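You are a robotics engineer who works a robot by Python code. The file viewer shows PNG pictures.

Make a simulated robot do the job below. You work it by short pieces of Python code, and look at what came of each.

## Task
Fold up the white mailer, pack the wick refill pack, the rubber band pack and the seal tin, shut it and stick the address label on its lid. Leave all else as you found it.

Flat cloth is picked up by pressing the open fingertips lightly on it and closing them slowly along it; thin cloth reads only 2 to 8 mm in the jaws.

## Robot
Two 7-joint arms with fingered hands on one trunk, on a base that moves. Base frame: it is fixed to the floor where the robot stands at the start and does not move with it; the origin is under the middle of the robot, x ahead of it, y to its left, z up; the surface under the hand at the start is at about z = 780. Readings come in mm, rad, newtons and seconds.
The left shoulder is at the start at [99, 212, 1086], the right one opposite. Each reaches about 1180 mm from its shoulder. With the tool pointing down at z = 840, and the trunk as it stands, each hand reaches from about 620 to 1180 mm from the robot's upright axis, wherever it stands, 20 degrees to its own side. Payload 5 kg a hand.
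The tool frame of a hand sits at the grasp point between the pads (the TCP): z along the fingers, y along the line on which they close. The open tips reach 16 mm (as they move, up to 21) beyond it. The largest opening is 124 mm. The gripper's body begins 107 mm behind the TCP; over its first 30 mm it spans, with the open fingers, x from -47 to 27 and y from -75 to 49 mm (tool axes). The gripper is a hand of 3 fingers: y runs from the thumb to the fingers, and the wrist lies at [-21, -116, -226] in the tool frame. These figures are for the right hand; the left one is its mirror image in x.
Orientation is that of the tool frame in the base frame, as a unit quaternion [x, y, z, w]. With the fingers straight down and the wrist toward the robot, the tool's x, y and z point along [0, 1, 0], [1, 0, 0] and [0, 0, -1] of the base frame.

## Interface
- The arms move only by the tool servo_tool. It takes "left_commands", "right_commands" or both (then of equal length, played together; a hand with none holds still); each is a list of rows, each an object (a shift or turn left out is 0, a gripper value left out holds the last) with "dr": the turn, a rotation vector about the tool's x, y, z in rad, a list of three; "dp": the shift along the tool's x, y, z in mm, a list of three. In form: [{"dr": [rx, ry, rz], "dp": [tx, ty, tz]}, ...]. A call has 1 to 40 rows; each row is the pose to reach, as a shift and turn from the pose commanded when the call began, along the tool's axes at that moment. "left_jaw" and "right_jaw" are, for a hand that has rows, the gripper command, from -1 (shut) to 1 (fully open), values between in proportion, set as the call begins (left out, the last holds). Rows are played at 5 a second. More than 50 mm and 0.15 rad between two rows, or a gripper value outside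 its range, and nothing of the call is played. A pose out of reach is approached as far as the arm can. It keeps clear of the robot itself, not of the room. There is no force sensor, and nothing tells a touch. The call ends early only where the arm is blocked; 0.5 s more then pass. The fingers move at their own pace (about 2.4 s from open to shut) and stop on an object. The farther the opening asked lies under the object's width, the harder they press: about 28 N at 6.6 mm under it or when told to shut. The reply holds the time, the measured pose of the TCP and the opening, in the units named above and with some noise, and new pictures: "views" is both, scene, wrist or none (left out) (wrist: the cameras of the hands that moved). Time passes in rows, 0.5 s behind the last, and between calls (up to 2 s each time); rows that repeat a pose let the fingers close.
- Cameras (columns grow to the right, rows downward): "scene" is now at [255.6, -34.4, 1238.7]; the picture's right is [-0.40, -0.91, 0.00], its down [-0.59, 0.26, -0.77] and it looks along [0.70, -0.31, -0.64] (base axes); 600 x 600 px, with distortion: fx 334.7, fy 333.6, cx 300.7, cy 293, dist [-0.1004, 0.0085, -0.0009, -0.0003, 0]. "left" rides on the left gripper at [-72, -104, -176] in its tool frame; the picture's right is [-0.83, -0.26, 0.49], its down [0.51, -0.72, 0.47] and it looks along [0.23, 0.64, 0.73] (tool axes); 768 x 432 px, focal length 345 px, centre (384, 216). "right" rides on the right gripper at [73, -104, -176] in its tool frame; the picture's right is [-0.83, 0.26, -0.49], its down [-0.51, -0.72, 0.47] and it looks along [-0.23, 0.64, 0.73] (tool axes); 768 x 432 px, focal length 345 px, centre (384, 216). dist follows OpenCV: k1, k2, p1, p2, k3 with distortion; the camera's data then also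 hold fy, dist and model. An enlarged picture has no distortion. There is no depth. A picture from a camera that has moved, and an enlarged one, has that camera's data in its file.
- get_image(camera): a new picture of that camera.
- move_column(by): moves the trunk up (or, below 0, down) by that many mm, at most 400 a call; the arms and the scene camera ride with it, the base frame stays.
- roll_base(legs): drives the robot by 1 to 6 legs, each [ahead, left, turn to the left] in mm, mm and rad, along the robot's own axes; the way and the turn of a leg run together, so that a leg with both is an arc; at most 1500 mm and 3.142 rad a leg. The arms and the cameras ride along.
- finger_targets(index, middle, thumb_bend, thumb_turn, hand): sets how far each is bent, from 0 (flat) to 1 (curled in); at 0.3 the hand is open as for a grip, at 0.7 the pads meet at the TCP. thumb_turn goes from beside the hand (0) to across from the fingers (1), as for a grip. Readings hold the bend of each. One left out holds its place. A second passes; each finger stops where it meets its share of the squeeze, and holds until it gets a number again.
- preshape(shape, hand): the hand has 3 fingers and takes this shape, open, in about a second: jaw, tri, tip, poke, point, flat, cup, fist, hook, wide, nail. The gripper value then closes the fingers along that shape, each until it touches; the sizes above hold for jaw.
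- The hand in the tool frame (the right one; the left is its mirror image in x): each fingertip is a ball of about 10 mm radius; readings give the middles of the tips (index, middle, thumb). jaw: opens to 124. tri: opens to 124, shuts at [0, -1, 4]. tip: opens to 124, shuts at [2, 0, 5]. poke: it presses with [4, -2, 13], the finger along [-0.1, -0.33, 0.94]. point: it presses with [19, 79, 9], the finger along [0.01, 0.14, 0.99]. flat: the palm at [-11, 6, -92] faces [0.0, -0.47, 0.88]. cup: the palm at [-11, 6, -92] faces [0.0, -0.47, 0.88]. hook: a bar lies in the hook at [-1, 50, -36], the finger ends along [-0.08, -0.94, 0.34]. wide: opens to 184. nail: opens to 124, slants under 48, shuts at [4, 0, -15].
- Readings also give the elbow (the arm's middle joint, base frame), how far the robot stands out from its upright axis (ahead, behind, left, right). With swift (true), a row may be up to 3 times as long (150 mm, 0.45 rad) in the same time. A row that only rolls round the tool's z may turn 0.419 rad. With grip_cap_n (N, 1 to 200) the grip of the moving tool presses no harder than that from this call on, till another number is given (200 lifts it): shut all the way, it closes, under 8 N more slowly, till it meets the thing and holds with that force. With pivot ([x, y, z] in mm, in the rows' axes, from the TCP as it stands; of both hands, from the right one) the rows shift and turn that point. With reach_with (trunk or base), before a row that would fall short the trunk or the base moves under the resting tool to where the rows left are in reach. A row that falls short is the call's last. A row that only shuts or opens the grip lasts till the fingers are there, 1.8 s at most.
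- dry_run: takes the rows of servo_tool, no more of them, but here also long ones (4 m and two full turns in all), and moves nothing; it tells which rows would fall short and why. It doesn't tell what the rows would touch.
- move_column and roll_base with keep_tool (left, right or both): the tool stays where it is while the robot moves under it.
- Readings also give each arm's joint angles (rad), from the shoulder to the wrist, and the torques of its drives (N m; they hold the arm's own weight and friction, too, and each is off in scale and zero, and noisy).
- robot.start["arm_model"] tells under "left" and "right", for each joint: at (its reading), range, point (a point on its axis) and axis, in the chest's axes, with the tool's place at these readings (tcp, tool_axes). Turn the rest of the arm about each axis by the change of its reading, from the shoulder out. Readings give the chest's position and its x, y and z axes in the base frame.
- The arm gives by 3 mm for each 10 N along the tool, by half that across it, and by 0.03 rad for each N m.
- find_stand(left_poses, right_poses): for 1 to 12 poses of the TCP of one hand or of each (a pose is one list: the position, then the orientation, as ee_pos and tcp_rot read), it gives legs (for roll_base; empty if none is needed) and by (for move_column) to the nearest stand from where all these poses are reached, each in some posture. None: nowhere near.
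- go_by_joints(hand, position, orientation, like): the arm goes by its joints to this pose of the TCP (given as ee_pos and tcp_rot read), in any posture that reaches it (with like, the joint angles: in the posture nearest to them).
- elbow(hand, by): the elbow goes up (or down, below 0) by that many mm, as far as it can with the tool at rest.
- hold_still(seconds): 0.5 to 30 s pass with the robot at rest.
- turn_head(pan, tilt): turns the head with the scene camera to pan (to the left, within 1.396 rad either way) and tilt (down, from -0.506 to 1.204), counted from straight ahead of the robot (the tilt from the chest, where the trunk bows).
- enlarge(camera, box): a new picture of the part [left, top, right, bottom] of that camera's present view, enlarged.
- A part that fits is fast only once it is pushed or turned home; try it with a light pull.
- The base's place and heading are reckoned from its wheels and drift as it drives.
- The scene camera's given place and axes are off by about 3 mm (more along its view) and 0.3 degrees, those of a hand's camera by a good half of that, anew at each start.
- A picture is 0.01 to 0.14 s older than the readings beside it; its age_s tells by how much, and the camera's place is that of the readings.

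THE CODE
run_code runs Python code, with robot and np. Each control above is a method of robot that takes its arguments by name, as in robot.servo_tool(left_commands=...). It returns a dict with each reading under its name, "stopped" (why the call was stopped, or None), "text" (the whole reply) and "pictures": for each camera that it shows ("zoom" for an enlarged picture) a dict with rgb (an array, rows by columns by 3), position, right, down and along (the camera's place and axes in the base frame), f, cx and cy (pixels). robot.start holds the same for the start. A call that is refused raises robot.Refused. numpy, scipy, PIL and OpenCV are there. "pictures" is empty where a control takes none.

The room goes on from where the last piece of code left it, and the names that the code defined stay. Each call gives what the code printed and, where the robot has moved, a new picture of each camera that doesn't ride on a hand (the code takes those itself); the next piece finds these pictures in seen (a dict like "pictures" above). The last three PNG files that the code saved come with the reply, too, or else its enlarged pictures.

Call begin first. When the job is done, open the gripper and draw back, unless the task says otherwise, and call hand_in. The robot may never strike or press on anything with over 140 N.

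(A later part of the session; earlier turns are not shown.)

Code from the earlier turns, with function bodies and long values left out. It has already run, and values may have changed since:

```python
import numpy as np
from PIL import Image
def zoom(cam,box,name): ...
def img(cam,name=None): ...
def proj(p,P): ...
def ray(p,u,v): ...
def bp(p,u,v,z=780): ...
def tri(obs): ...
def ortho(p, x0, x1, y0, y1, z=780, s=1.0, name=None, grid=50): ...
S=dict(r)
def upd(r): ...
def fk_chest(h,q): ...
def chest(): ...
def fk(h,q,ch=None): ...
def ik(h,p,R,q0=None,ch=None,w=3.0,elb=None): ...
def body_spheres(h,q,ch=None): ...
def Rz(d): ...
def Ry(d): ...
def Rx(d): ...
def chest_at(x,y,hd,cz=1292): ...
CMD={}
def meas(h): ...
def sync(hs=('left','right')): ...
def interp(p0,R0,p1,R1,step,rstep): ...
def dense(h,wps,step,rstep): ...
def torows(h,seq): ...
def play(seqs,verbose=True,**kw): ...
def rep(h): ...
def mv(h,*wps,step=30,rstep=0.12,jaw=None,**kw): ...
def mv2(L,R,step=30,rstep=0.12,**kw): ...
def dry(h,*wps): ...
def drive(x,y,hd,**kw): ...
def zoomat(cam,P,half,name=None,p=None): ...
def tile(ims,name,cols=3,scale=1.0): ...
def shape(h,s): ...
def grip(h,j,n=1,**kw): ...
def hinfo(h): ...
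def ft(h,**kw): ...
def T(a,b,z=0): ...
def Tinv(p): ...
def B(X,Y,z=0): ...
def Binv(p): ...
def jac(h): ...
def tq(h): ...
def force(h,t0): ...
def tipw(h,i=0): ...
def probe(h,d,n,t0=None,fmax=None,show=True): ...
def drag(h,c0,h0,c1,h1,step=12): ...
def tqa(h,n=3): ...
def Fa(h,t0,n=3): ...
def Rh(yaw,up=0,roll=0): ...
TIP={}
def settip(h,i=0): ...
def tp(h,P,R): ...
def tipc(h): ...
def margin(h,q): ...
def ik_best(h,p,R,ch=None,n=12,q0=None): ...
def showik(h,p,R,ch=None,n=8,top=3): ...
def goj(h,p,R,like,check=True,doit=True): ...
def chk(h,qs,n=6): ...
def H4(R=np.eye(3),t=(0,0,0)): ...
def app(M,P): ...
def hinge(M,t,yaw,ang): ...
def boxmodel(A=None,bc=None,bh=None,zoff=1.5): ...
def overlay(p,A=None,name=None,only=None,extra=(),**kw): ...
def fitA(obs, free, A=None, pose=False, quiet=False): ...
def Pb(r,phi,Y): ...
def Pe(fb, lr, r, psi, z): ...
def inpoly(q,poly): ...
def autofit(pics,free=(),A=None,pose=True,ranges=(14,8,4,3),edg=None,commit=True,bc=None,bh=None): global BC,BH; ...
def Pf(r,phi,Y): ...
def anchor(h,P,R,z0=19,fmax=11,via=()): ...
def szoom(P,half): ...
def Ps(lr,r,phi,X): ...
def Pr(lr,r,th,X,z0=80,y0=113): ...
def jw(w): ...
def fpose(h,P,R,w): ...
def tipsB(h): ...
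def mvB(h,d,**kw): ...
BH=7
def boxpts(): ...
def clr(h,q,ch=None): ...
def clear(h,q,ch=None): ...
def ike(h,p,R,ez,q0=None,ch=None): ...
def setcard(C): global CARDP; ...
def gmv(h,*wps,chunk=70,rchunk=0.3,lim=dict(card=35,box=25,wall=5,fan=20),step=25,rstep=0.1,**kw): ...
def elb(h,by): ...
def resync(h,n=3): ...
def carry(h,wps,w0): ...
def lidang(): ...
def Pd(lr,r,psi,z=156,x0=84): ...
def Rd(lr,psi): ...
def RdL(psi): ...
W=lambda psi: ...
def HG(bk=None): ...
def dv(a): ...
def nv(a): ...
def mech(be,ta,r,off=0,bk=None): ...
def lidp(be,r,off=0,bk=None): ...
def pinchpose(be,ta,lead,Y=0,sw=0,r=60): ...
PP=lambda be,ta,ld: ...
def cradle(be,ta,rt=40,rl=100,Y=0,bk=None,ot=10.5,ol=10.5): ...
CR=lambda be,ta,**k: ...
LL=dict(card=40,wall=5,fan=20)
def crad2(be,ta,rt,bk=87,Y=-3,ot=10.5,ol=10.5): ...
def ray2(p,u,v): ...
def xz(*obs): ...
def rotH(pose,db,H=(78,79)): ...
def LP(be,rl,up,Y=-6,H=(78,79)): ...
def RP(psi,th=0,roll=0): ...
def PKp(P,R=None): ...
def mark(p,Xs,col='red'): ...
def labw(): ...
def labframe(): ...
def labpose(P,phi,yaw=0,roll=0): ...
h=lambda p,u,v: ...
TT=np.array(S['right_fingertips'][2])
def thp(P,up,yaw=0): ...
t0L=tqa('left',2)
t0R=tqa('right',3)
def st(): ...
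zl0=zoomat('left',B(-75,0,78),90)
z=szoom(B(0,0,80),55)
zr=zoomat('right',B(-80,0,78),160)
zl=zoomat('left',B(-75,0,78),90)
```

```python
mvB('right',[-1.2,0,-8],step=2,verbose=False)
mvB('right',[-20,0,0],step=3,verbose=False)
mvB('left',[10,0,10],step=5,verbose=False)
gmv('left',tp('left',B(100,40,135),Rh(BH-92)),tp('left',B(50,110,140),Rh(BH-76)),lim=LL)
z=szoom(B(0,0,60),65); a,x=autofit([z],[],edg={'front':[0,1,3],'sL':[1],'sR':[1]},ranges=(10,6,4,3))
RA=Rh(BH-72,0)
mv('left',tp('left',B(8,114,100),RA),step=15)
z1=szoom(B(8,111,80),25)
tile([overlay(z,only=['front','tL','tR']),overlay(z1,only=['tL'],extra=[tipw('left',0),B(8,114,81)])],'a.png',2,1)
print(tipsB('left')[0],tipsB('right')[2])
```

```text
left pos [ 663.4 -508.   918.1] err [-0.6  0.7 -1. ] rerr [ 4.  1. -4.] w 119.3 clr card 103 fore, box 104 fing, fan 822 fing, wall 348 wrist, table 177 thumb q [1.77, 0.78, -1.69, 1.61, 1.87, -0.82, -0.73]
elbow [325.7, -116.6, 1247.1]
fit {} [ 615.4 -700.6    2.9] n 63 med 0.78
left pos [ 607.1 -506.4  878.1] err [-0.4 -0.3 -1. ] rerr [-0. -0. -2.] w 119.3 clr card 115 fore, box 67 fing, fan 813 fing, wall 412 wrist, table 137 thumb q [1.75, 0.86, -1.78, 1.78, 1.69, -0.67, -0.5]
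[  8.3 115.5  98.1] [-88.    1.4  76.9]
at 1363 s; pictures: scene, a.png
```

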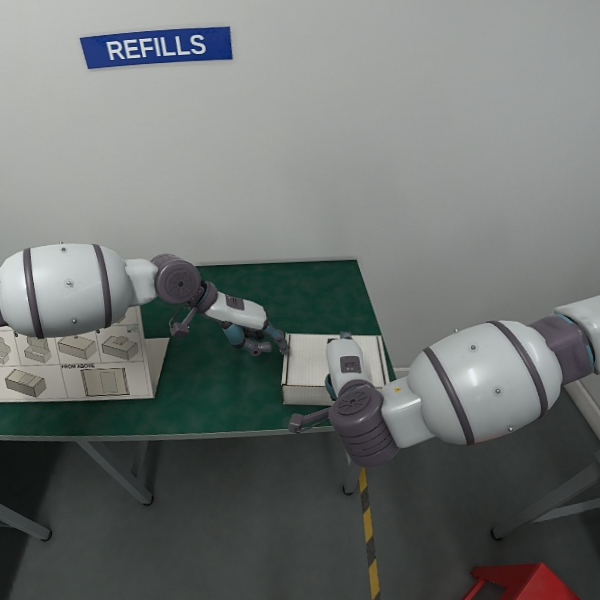

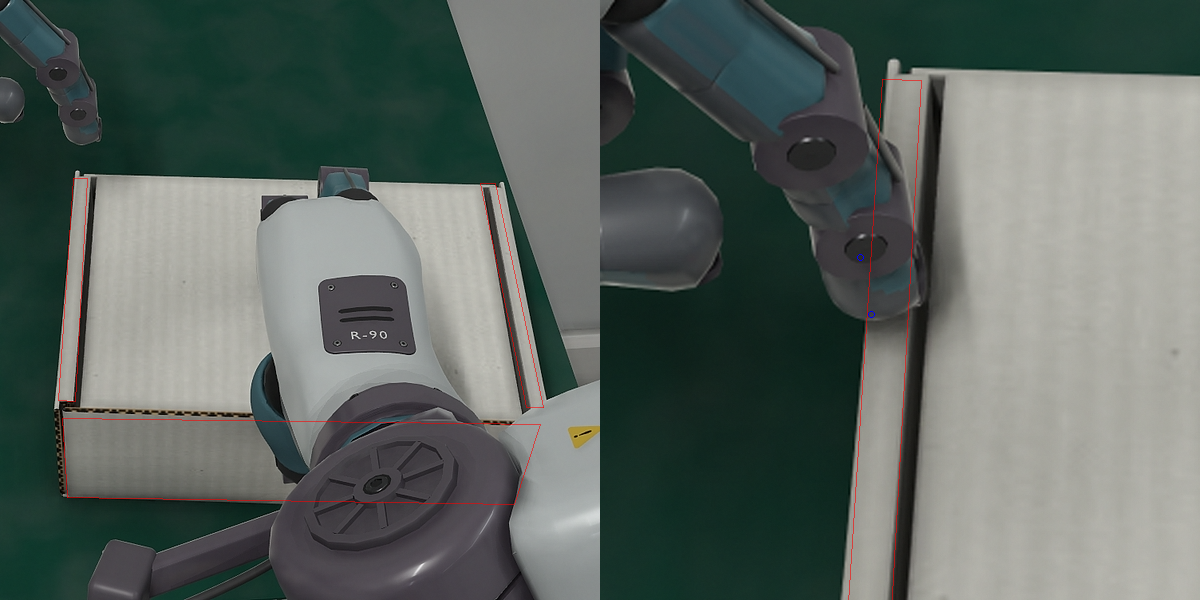

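```python
a,x=autofit([z],['F'],A={'F':94},edg={'front':[0,1,2,3],'sL':[0,1,2,3],'sR':[1]},ranges=(6,4,3),bc=np.array([616,-700.6,0]),bh=2.0)
mv('left',tp('left',B(8,113,97),RA),step=5,verbose=False)
t0L=tqa('left',2)
probe('left',[0,0,-3],8,t0=t0L,fmax=19)
print(tipsB('left')[0])
mv('right',thp(B(-90,0,76),25),step=5)
t0R=tqa('right',3)
for k in range(10):
    mvB('right',[1.7,0,0],verbose=False); F,FL=st()
    if -F[0]>6: break
z=szoom(B(0,0,80),55); zr=zoomat('right',B(-80,0,78),160); zl=zoomat('left',B(-75,0,78),120)
tile([overlay(z,only=['front','tL','tR'])]+[Image.fromarray(k['rgb']) for k in (zr,zl)],'a.png',2,1)
```

```text
fit {'F': 92.8} [ 614.1 -700.1    1.8] n 94 med 0.24
[ 608.2 -506.6  873.1] [-1.3  0.7  0.4] F [-0.7  0.8  0.9] tips z [873.5 943.3 905.7] 119.3
[ 608.2 -506.6  870.1] [-1.2  0.8  1.2] F [-0.8  0.7  1. ] tips z [871.3 941.1 903.5] 119.3
[ 608.2 -506.6  867.1] [-0.2  0.6  1.6] F [-0.   0.2  2.2] tips z [869.  938.5 901. ] 119.3
[ 608.2 -506.6  864.1] [-0.8  0.6  3.1] F [0.4 1.  6. ] tips z [868.9 936.9 899.8] 0.0
[ 608.2 -506.6  861.1] [-0.6 -1.8  5.4] F [ 0.4  1.7 10.5] tips z [869.3 936.  899.7] 0.0
[ 608.2 -506.6  858.1] [0.4 0.1 7.4] F [-0.3  1.6 13.2] tips z [868.9 935.  898.9] 0.0
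[ 608.2 -506.6  855.1] [-0.8 -1.1  8.7] F [-0.1  1.2 16.8] tips z [867.7 933.2 897.5] 0.0
[ 608.2 -506.6  852.1] [ 0.2 -1.4 10.3] F [-0.5  2.  21.7] tips z [867.2 931.6 896.6] 0.0
[  8.1 111.1  87.2]
right pos [ 560.9 -700.7  875.9] err [ 0.6  1.3 -0.6] rerr [ 3. -3. -8.] w 61.2 clr card 390 cam, box 54 thumb, fan 227 upper, wall 501 fing, table 106 thumb q [1.79, 0.66, -2.17, 2.23, -0.02, -1.52, 2.06]
[-85.5  -0.1  75. ] [-1.3 -0.1  0.8] [  7.  111.6  87.6] [ 1.  -1.  20.5]
[-83.7   1.8  74.9] [-0.2 -0.2  0.9] [  7.  111.6  87.7] [ 0.7 -0.8 21.4]
[-83.5   0.6  76. ] [-1.  -0.2  0.9] [  7.7 112.7  87.6] [ 1.1 -1.1 21.5]
[-80.9  -0.5  75.3] [-0.6 -0.2  0.8] [  8.4 111.3  86.8] [ 0.9 -2.5 20.3]
[-78.    0.5  75.6] [-0.6  0.1  0. ] [  8.  112.1  86.2] [ 1.4 -1.4 21.3]
[-81.1  -0.4  75.1] [-3.2 -0.1  1.9] [  6.8 111.8  87.5] [ 1.1 -1.  21. ]
[-79.6  -1.   76.2] [-5.9 -0.4  1.4] [  7.  111.9  87.5] [ 1.4 -1.3 20.6]
[-77.8   0.1  77.1] [-6.2 -0.9  0.6] [  7.  111.9  87.6] [ 1.3 -1.3 20.3]
at 1377 s; pictures: scene, a.png
```

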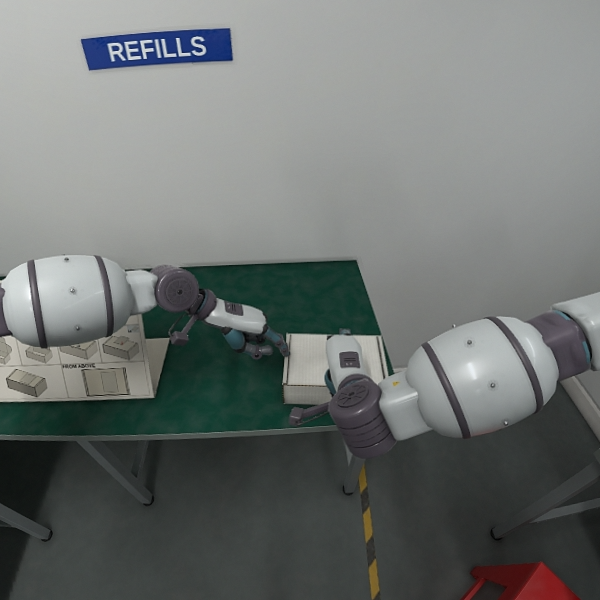

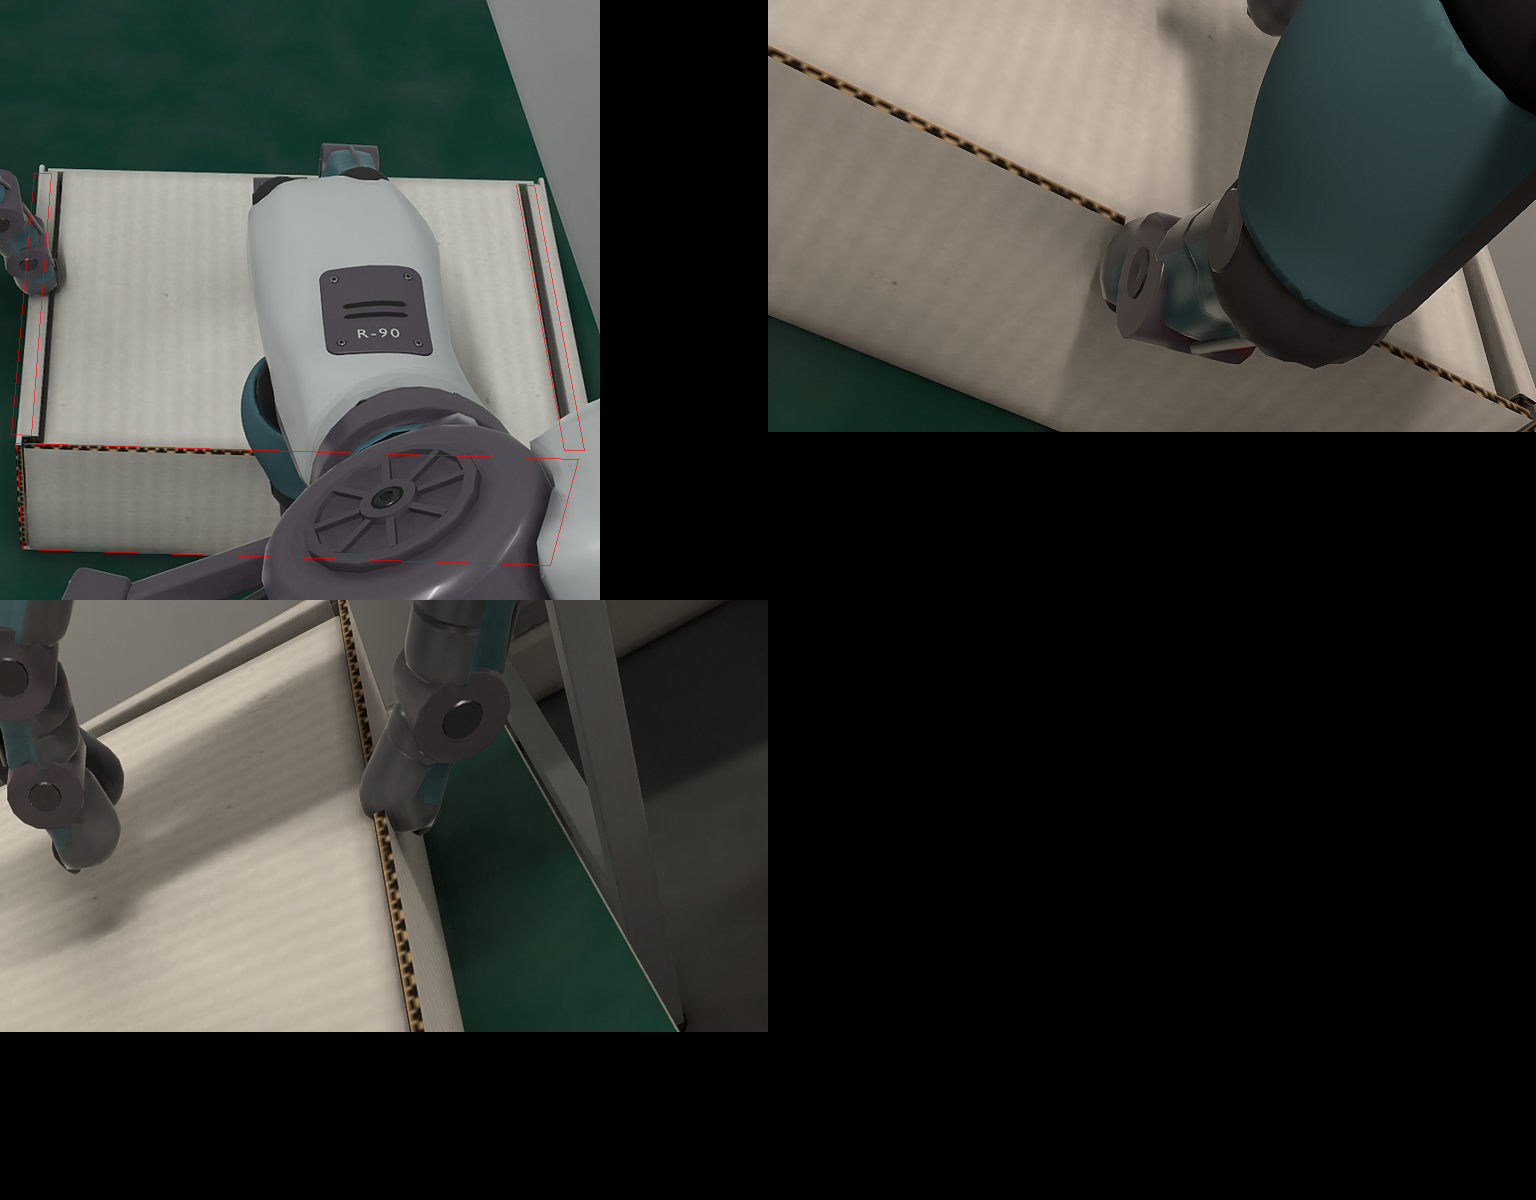

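```python
ims=[]
for k in range(7):
    F=Rz(-BH)@force('right',t0R)
    mvB('right',[1.2 if -F[0]<7 else 0.2,0,1.5],verbose=False); st()
    if k in (1,3,6): ims.append(Image.fromarray(zoomat('left',B(-75,0,80),90)['rgb']))
ims.append(Image.fromarray(zoomat('right',B(-80,0,78),160)['rgb']))
tile(ims,'a.png',2,1)
```

```text
[-76.6  -0.8  78.3] [-6.1 -1.6  1.6] [  6.9 111.6  87.5] [ 1.3 -1.2 20.5]
[-75.1  -0.1  78.6] [-9.1 -1.8  2. ] [  7.7 112.4  88.4] [ 2.  -1.8 19.7]
[-74.2  -0.5  81.6] [-8.5 -1.9  1.1] [  9.2 111.8  87.3] [ 2.1 -1.7 20.7]
[-73.3   0.4  82. ] [-5.2 -1.7 -2.6] [  9.2 112.1  88. ] [ 2.3 -1.1 21.3]
[-73.3   0.1  82.8] [-4.4 -2.1 -2.4] [  8.  113.7  88.3] [ 1.9 -1.8 20.2]
[-71.5  -0.8  84.5] [-4.1 -1.  -2.2] [  8.8 111.9  87.6] [ 2.1 -1.6 20.2]
[-69.9   1.3  85.2] [-6.  -1.9  0. ] [  9.3 112.1  87.4] [ 2.  -1.2 20.8]
at 1381 s; pictures: scene, a.png
```

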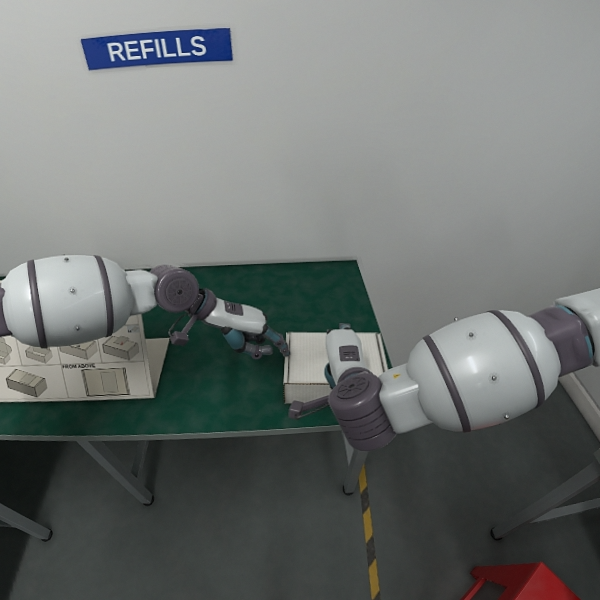

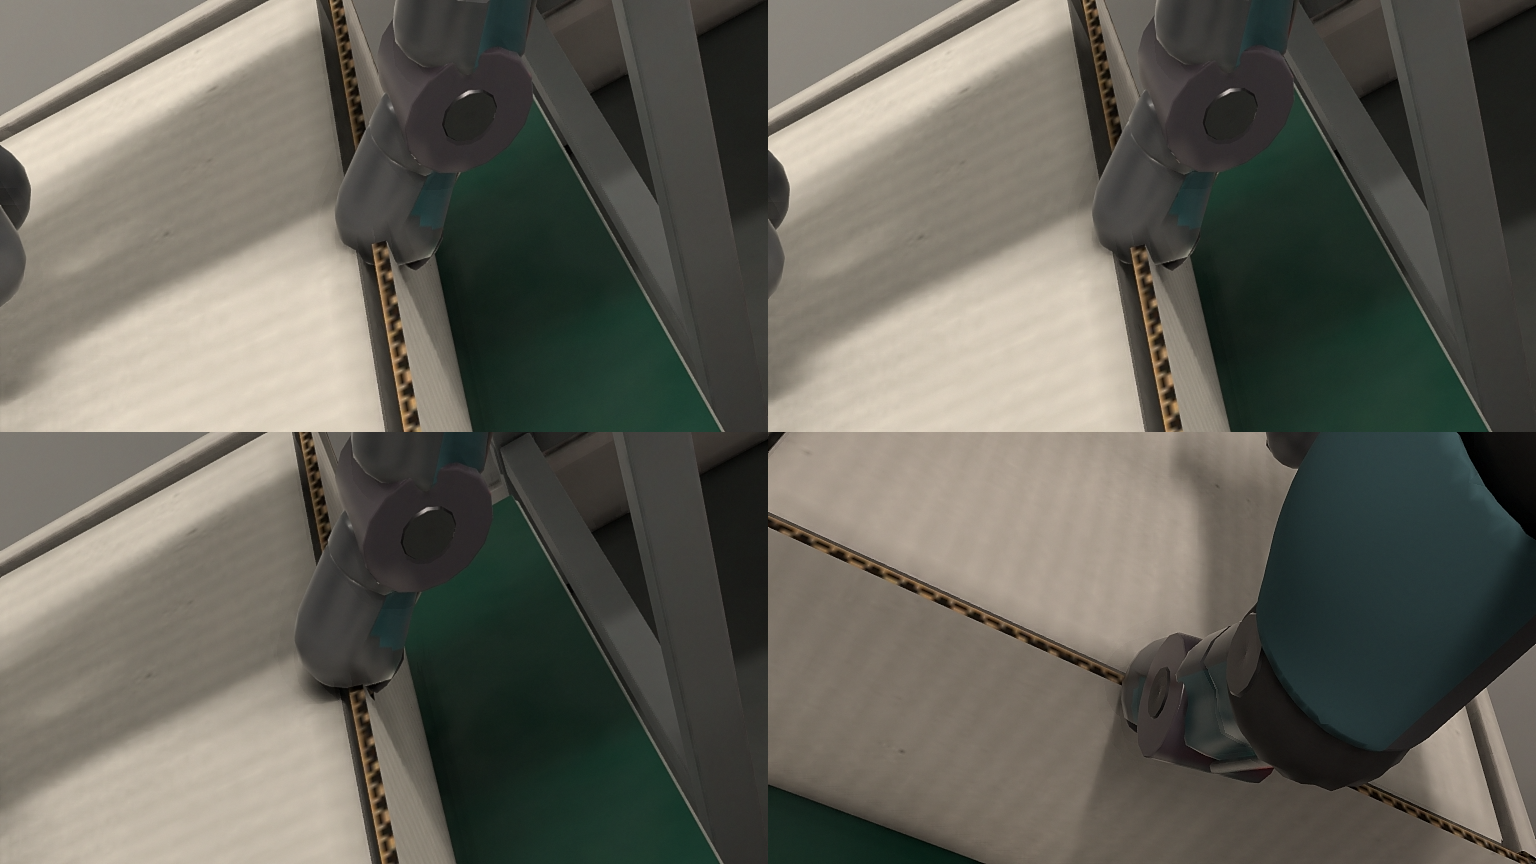

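```python
mvB('right',[-10,0,6],step=4,verbose=False)
mvB('right',[-15,-45,20],step=12,verbose=False)
zl=zoomat('left',B(-73,0,76),70); zr=zoomat('right',B(-73,0,76),70); z=szoom(B(-73,0,76),14); zs=szoom(B(0,0,60),65)
a,x=autofit([zs],['F'],edg={'front':[0,1,2,3],'sL':[0,1,2,3],'sR':[1]},ranges=(8,6,4,3))
tile([Image.fromarray(k['rgb']) for k in (zl,zr,z)]+[overlay(zs,only=['front','tL','tR'])],'a.png',2,1)
```

```text
fit {'F': 93.0} [ 617.8 -702.4    3. ] n 92 med 0.10
at 1383 s; pictures: scene, a.png
```

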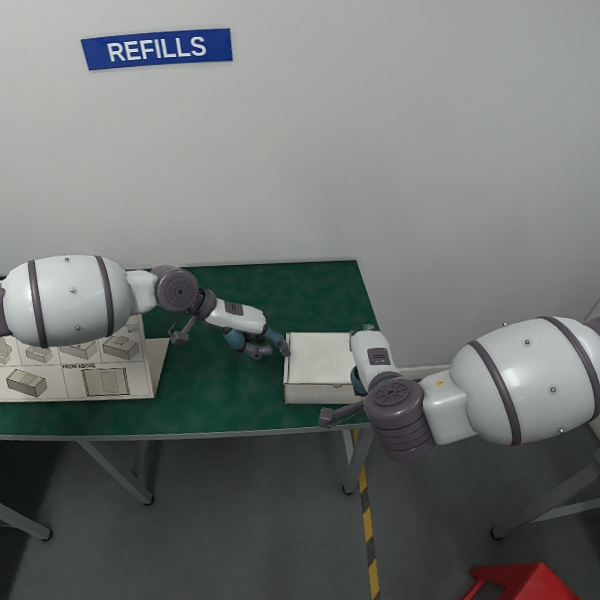

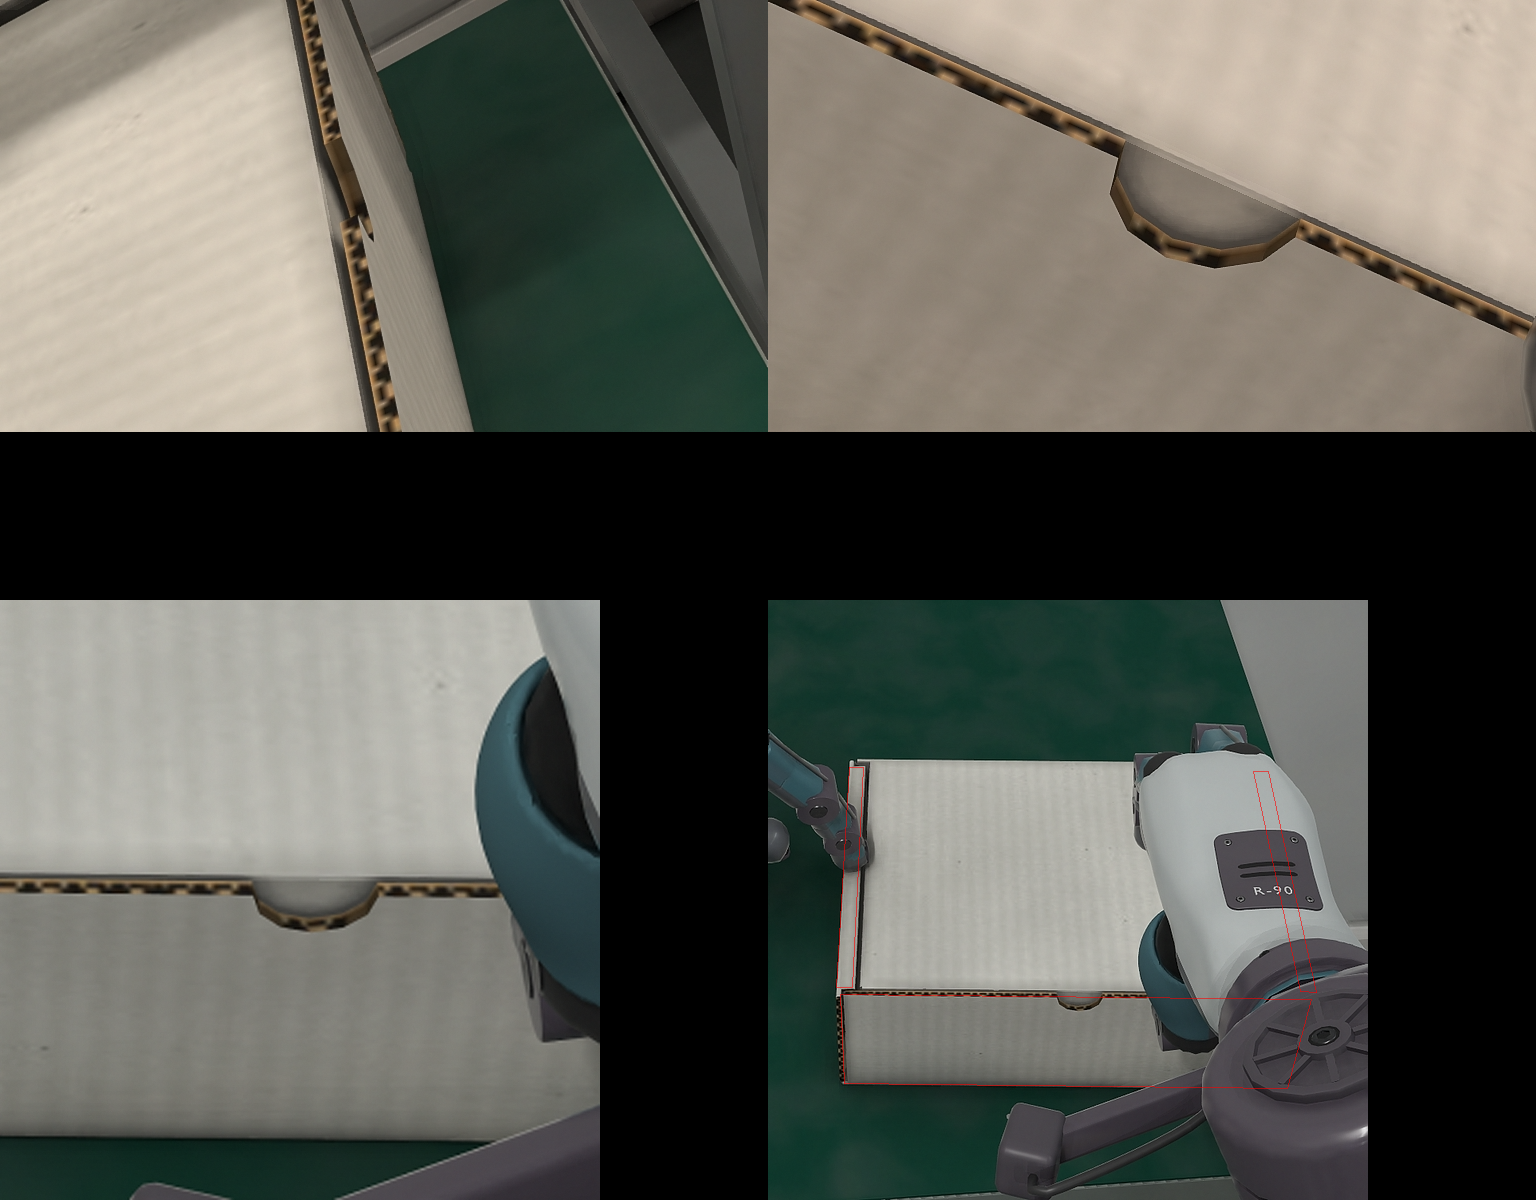

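```python
mvB('right',[-10,-20,70],step=20,verbose=False)
shape('right','point'); print(settip('right'))
def ip(P,tilt,yaw=112): return tp('right',P,Rz(BH)@Ry(-tilt)@Rh(yaw,0))
q=np.array(S['right_joint angles'])
for P,t,y in [(B(-100,-30,170),15,50),(B(-100,-10,140),10,90),(B(-83,0,76),5,112),(B(-83,0,76),20,112),(B(-83,0,80),40,112)]:
    q,e=ik('right',*ip(P,t,y),q,w=1); print(q.round(2).tolist(),'e%.0f'%e,fk('right',q)[0][3].round(),clear('right',q))
o={'notchL':[(zl,341,222),(zr,1125-768,141)],'notchR':[(zl,324,139),(zr,1303-768,218)]}
for k,v in o.items(): X,e=tri(v); print(k,Binv(X).round(1),e)
```

```text
[20.  84.2 -3.3]
[2.35, 1.12, -2.57, 2.39, 0.23, -0.52, 1.11] e0 [  256. -1279.  1376.] card 501 fing, box 132 fing, fan 198 upper, wall 588 fing, table 183 thumb
[1.96, 1.07, -2.0, 2.03, 1.78, -0.61, -0.87] e0 [  297. -1258.  1305.] card 465 fing, box 102 fing, fan 150 upper, wall 541 palm, table 177 thumb
[1.79, 0.85, -1.87, 1.69, 2.07, -0.91, -1.41] e0 [  372. -1184.  1255.] card 430 fing, box 37 thumb, fan 171 upper, wall 442 fore, table 115 fing
[1.83, 0.94, -1.9, 1.89, 1.77, -0.69, -1.29] e0 [  344. -1216.  1268.] card 433 fing, box 41 fing, fan 152 upper, wall 498 wrist, table 120 fing
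[1.7, 1.06, -1.8, 2.11, 1.13, -0.57, -0.97] e0 [  296. -1253.  1243.] card 437 fing, box 50 fing, fan 112 upper, wall 545 thumb, table 123 fing
notchL [-71.7  10.3  81.6] [1.4 1.4]
notchR [-71.6 -11.8  82.2] [1.5 1.5]
at 1386 s; pictures: scene
```

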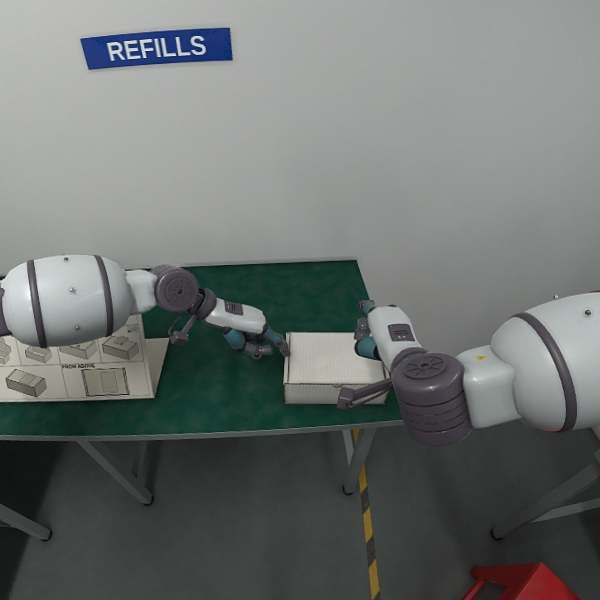

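```python
gmv('right',ip(B(-90,-30,170),8,45),ip(B(-90,-10,140),8,90),ip(B(-86,0,110),8,112),lim=LL)
print(settip('right'))
mv('right',ip(B(-80,-0.5,92),8),step=8)
t0R=tqa('right',3)
def st():
    F=Rz(-BH)@force('right',t0R); FL=Rz(-BH)@force('left',t0L)
    print(tipsB('right')[0].round(1),F.round(1),tipsB('left')[0].round(1),FL.round(1)); return F,FL
mvB('right',[0,0,-6],verbose=False); st()
for k in range(9):
    mvB('right',[0,0,-1.5],verbose=False); F,FL=st()
    if F[2]>2.5: break
zl=zoomat('left',B(-73,0,78),70); z=szoom(B(-73,0,76),14); zr=zoomat('right',B(-73,0,76),100)
tile([Image.fromarray(k['rgb']) for k in (zl,zr,z)],'a.png',2,1)
```

```text
right pos [ 585.9 -775.   894.8] err [ 0.2 -0.2  1.1] rerr [ 2. -2. -1.] w 118.8 clr card 433 fing, box 72 fing, fan 183 upper, wall 457 fore, table 151 fing q [1.9, 0.87, -1.93, 1.78, 2.06, -0.86, -1.38]
elbow [367.8, -1191.6, 1290.8]
[19.2 76.7 -0.2]
right pos [ 588.4 -767.9  878.4] err [1.  0.7 0.1] rerr [ 2. -2. -1.] w 118.8 clr card 426 fing, box 57 fing, fan 183 upper, wall 455 fore, table 135 fing q [1.87, 0.86, -1.93, 1.76, 2.05, -0.84, -1.38]
[-78.6   0.   86.7] [0.2 0.5 0. ] [  6.9 113.2  87.9] [ 0.  -0.1 22.1]
[-78.4   0.2  83.9] [-0.6 -0.1  0.1] [  6.8 114.7  87.9] [ 1.1 -3.  19.9]
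[-79.    0.8  83.5] [ 0.2  1.5 -0.8] [  6.3 114.6  88. ] [ 1.1 -2.6 20.4]
[-80.1  -0.   82. ] [ 0.1 -0.8  1.3] [  6.2 114.5  88. ] [ 0.9 -2.4 20.3]
[-79.8  -0.3  80.2] [-0.1  0.5 -0.3] [  6.6 114.5  87.8] [ 1.4 -2.1 21.4]
[-79.1   0.4  78.4] [ 0.6 -0.1 -1.3] [  6.5 114.6  87.8] [ 1.3 -2.7 20.2]
[-78.4   0.3  78.9] [ 0.7  1.1 -1.2] [  7.7 114.   87. ] [ 0.6 -2.  20.1]
[-80.7   0.9  77.4] [-0.2  0.5 -1.7] [  7.2 115.   87.8] [ 0.1 -2.3 20.7]
[-79.3   0.7  75.6] [-0.1  0.6  1.4] [  6.7 114.4  87.9] [ 1.  -2.2 20.5]
[-80.1   0.7  73.4] [-0.2  0.3  0.9] [  6.8 114.5  88.1] [ 1.6 -2.7 20.1]
at 1404 s; pictures: scene, a.png
```

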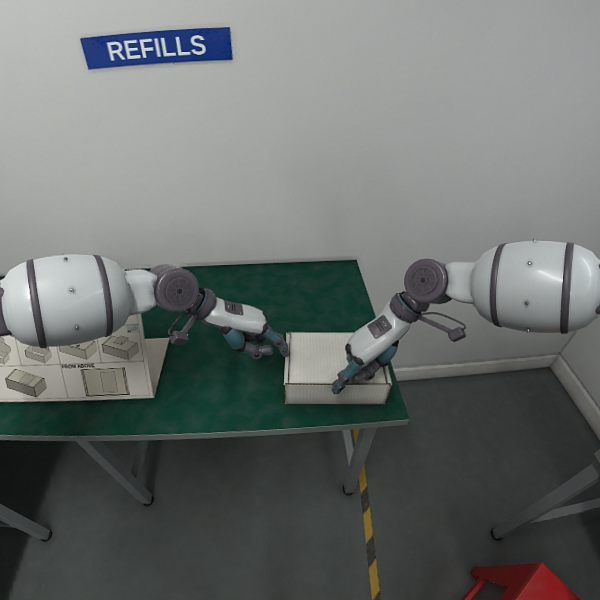

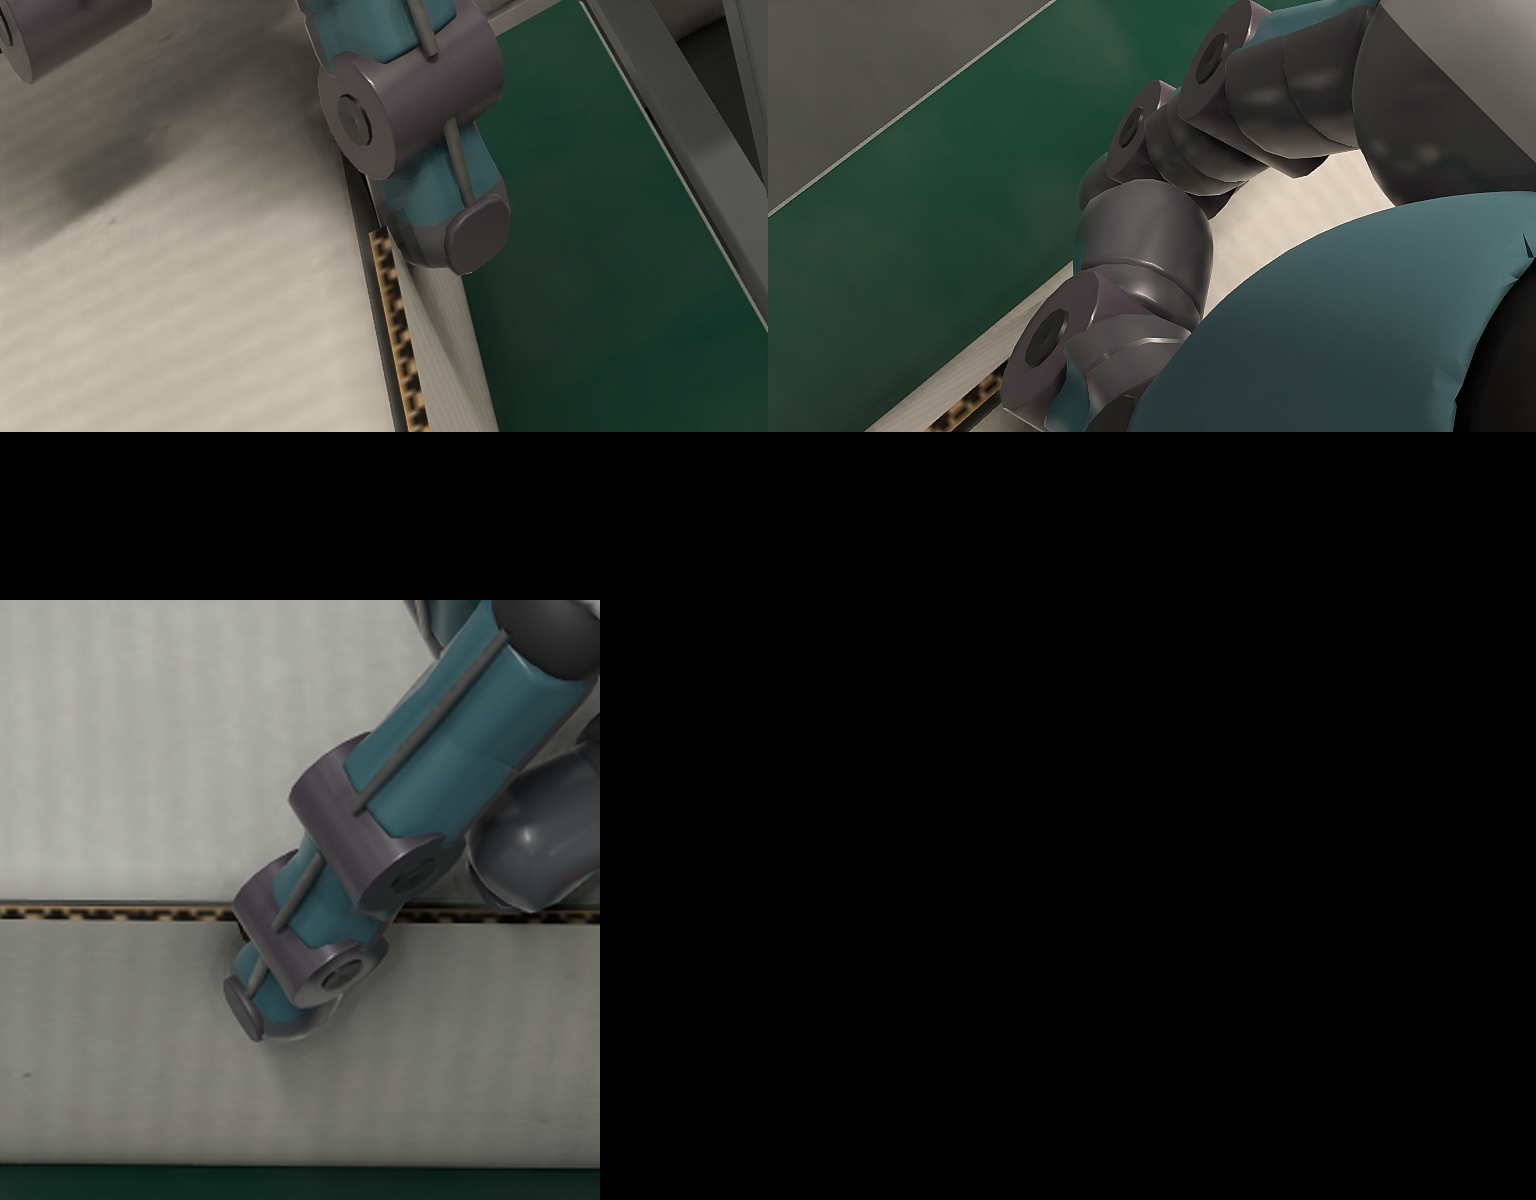

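```python
mvB('right',[0,-3,4.5],verbose=False); st()
t0R=tqa('right',2)
for k in range(10):
    mvB('right',[1.5,0,0],verbose=False); F,FL=st()
    if -F[0]>4: break
zl=zoomat('left',B(-73,0,78),70); z=szoom(B(-73,0,76),14); zr=zoomat('right',B(-73,0,76),100)
tile([Image.fromarray(k['rgb']) for k in (zl,zr,z)],'a.png',2,1)
```

```text
[-79.1  -3.8  77.7] [-0.2 -0.3  1.9] [  6.8 114.4  88.1] [ 1.3 -2.9 19.8]
[-78.1  -3.5  77.7] [ 0.1 -0.7  1.2] [  6.4 115.7  87. ] [ 0.6 -1.7 20.7]
[-76.7  -4.2  77.5] [-0.8 -0.4  0. ] [  6.2 115.   87.7] [ 1.  -2.5 19.3]
[-78.6  -2.8  76.3] [-1.  -0.8  0. ] [  6.5 115.8  87.8] [ 0.9 -1.9 20.5]
[-76.4  -3.6  76.2] [-3.3 -0.7 -0.3] [  6.4 115.9  87.8] [ 1.2 -1.8 20.1]
[-73.3  -3.2  77.8] [-4.2 -0.4 -1.6] [  7.4 115.   86.8] [ 0.8 -2.3 19.4]
at 1408 s; pictures: scene, a.png
```

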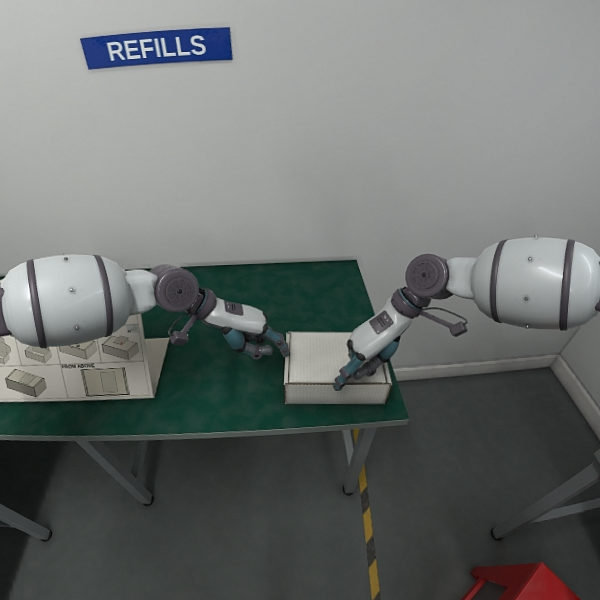

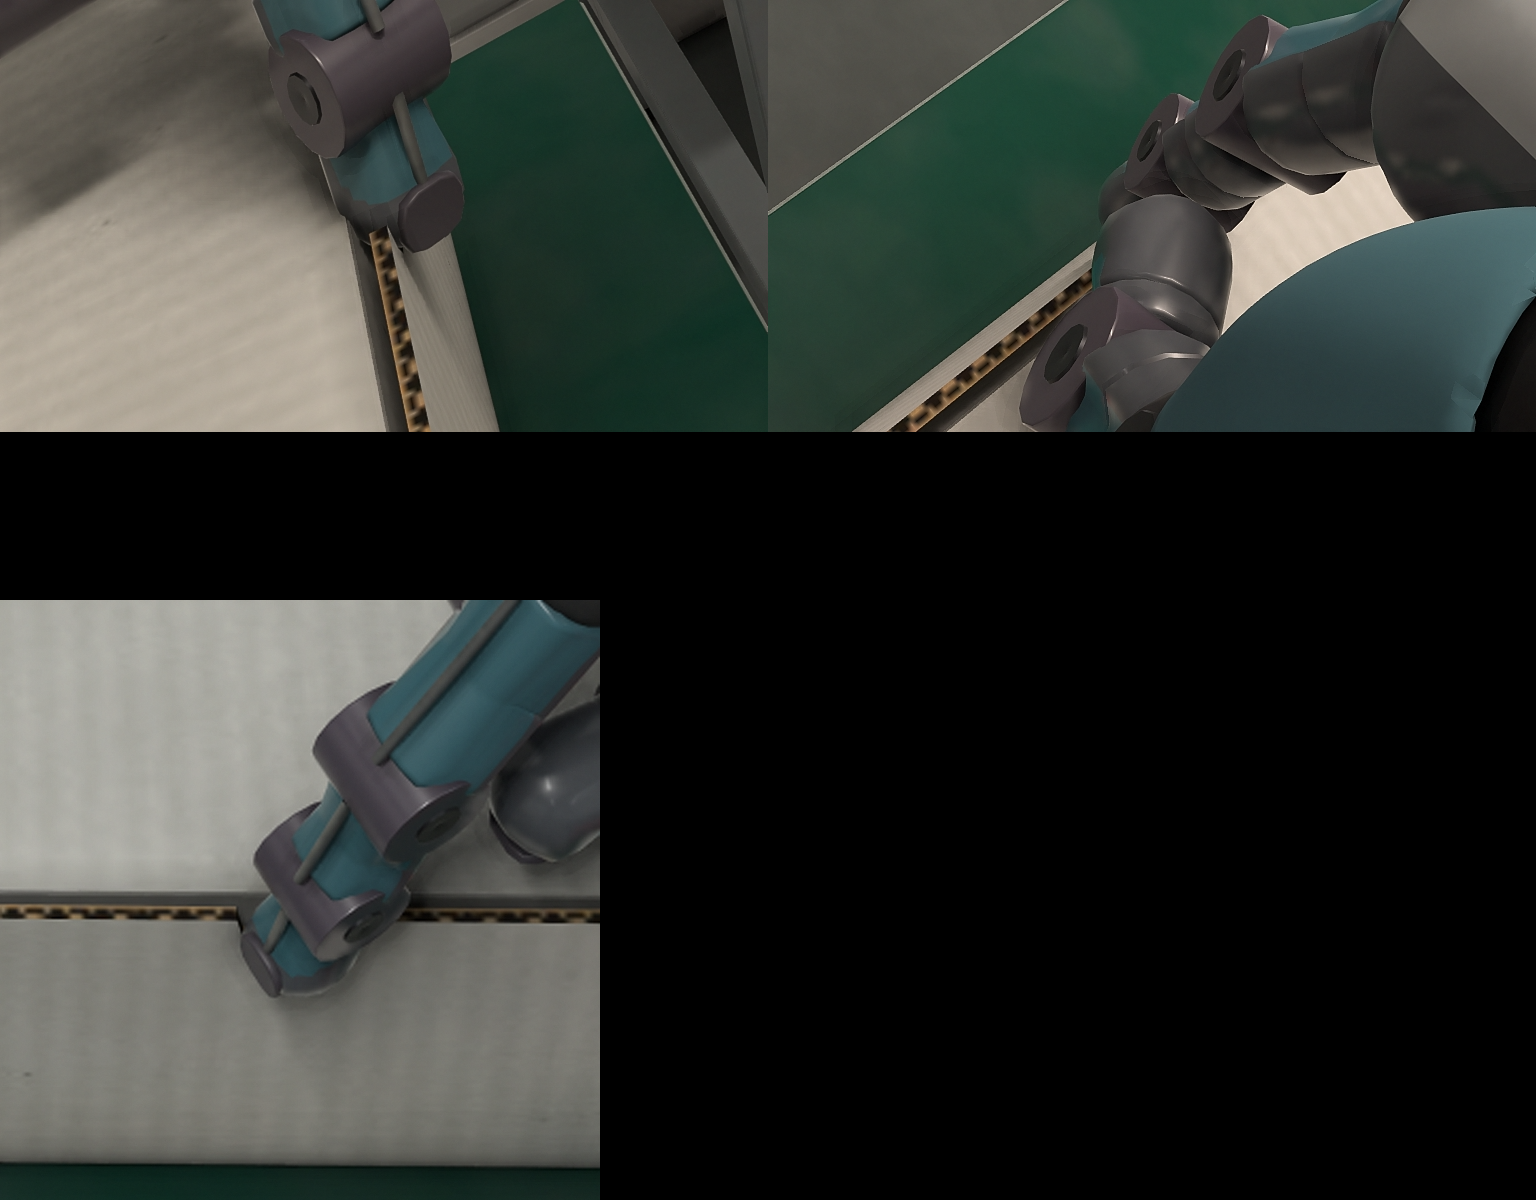

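```python
def curtip(): p,R=CMD['right']; return Binv(p+R@TIP['right'])
P=curtip(); tilt=8; ims=[]
mv('right',ip(B(*(P+[1.5,0,-0.5])),tilt),verbose=False); P=curtip(); F,FL=st()
for k in range(6):
    tilt+=5; P=P+[0.8 if -F[0]<5 else 0,0,0.8]
    mv('right',ip(B(*P),tilt),rstep=0.05,verbose=False); F,FL=st()
    if k in (1,3,5): ims.append(Image.fromarray(zoomat('left',B(-73,0,80),70)['rgb']))
ims.append(Image.fromarray(szoom(B(-50,30,76),35)['rgb']))
tile(ims,'a.png',2,1)
```

```text
[-75.5  -2.5  79.3] [-5.2 -1.1  0.1] [  7.  114.9  86.5] [ 0.7 -2.2 19.6]
[-71.9  -3.8  77.2] [-5.3 -1.1 -0.8] [  6.2 116.2  87.4] [ 1.4 -1.5 19.8]
[-70.9  -5.   77.8] [-4.9 -3.   0.4] [  7.8 116.3  86.5] [ 1.2 -1.3 19.4]
[-69.   -3.2  77.2] [-5.7 -6.   4.3] [  8.5 116.7  87. ] [ 1.6 -1.7 19.9]
[-69.6  -3.5  81.4] [-5.1 -7.9  3.9] [  8.5 116.7  86.4] [ 1.9 -1.1 20. ]
[-69.5  -2.5  80.6] [-6.4 -8.   6.7] [  7.9 115.5  86.9] [ 2.6 -2.1 19.5]
[-71.5  -1.9  81. ] [-7.3 -9.9  9.7] [  8.3 115.6  87.2] [ 2.7 -2.1 19.6]
at 1413 s; pictures: scene, a.png
```

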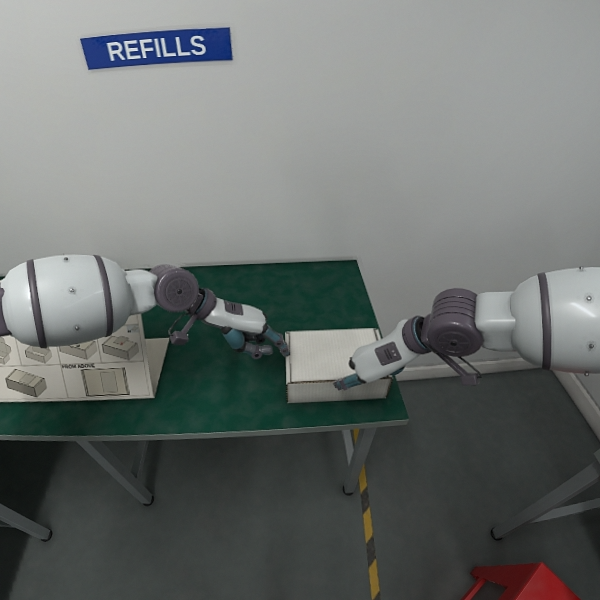

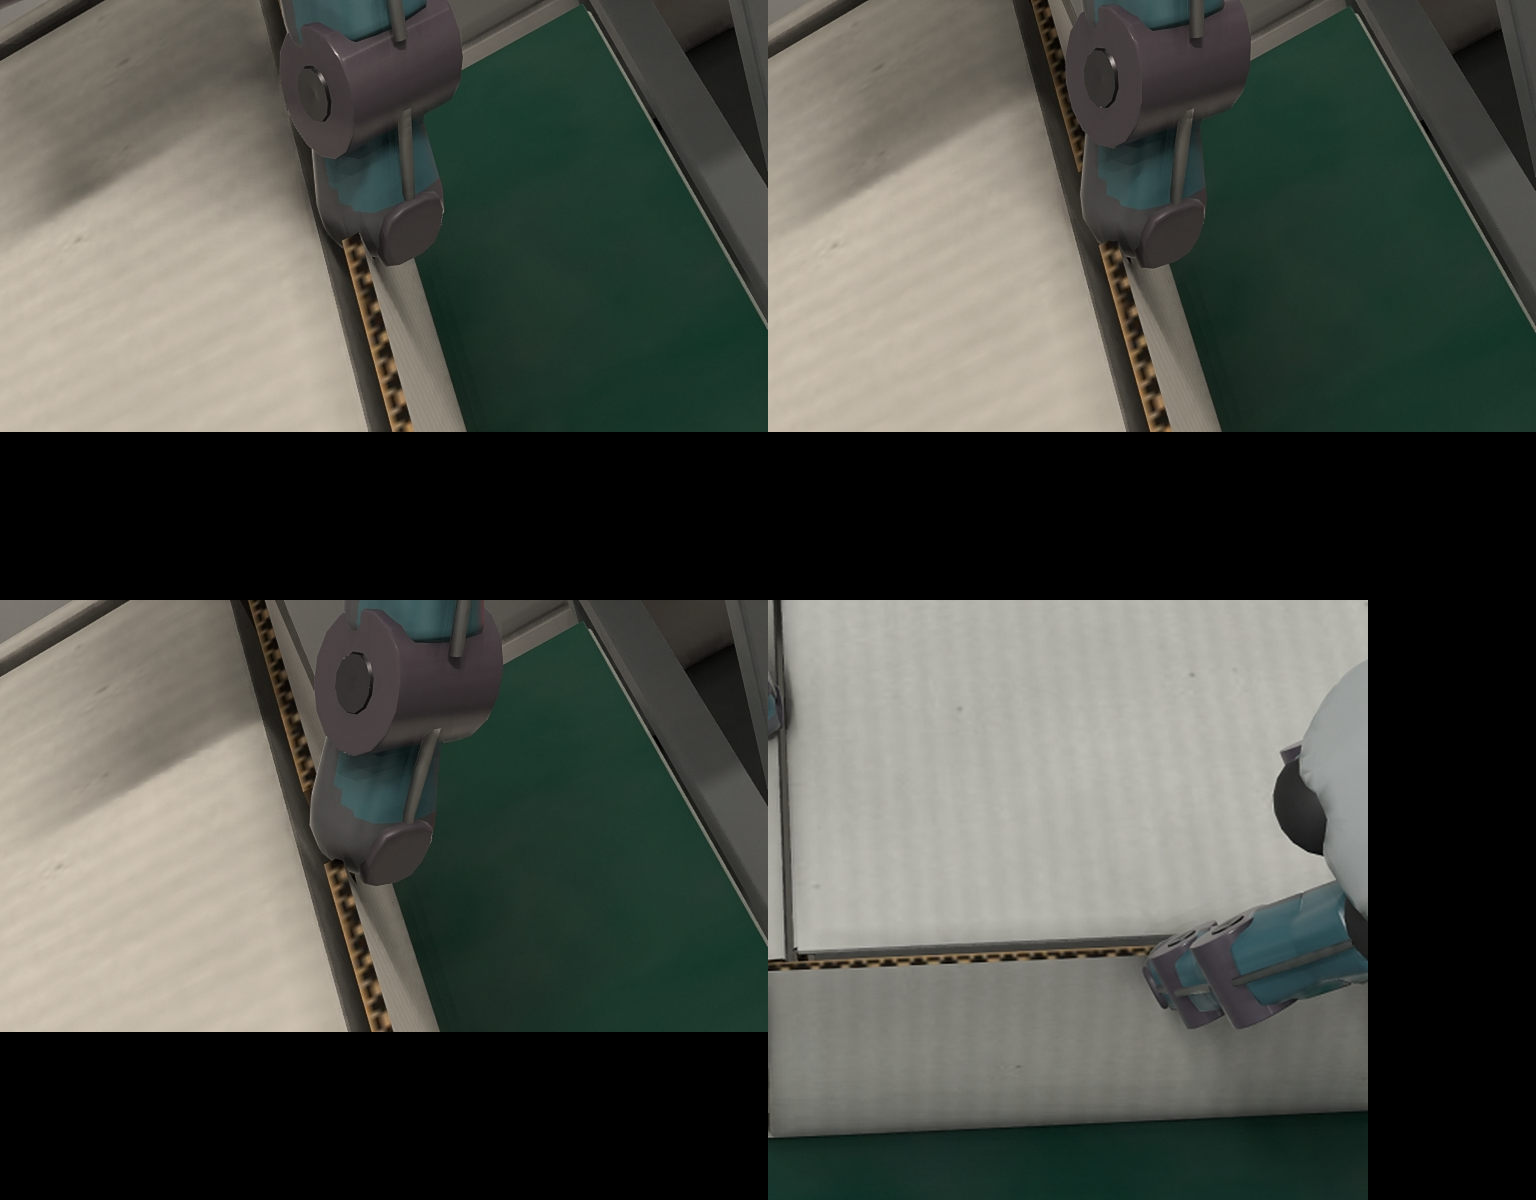

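```python
P=curtip()
mv('right',ip(B(*(P+[-5,-5,3])),30),ip(B(*(P+[-18,-6,12])),20),ip(B(*(P+[-25,-30,60])),12),step=6,rstep=0.06,verbose=False)
mvB('left',[0,0,18],step=6,verbose=False); mvB('left',[20,0,35],step=15,verbose=False)
gmv('right',ip(B(-110,-130,170),10,100),lim=LL)
zs=szoom(B(0,0,60),65); zr=img('right'); zl=img('left')
a,x=autofit([zs],['F'],edg={'front':[0,1,2,3],'sL':[0,1,2,3],'sR':[1]},ranges=(20,12,8,5,3),bh=BH+3)
print(Tinv(B(-75,-116,0)),Tinv(B(75,-116,0)))
tile([overlay(k,only=['front','tL','tR','back']) for k in (zs,zr,zl)],'a.png',2,1)
```

```text
right pos [ 551.2 -908.2  955.8] err [0.7 0.3 0.4] rerr [ 7. -3.  4.] w 118.8 clr card 577 fing, box 141 fing, fan 149 upper, wall 538 wrist, table 213 fing q [2.04, 1.22, -2.0, 1.94, 2.08, -0.86, -1.36]
elbow [238.5, -1294.0, 1318.4]
fit {'F': 92.9} [ 627.5 -699.1    8.6] n 140 med 0.24
[56.  28.6  0. ] [206.   27.7   0. ]
at 1422 s; pictures: scene, a.png
```

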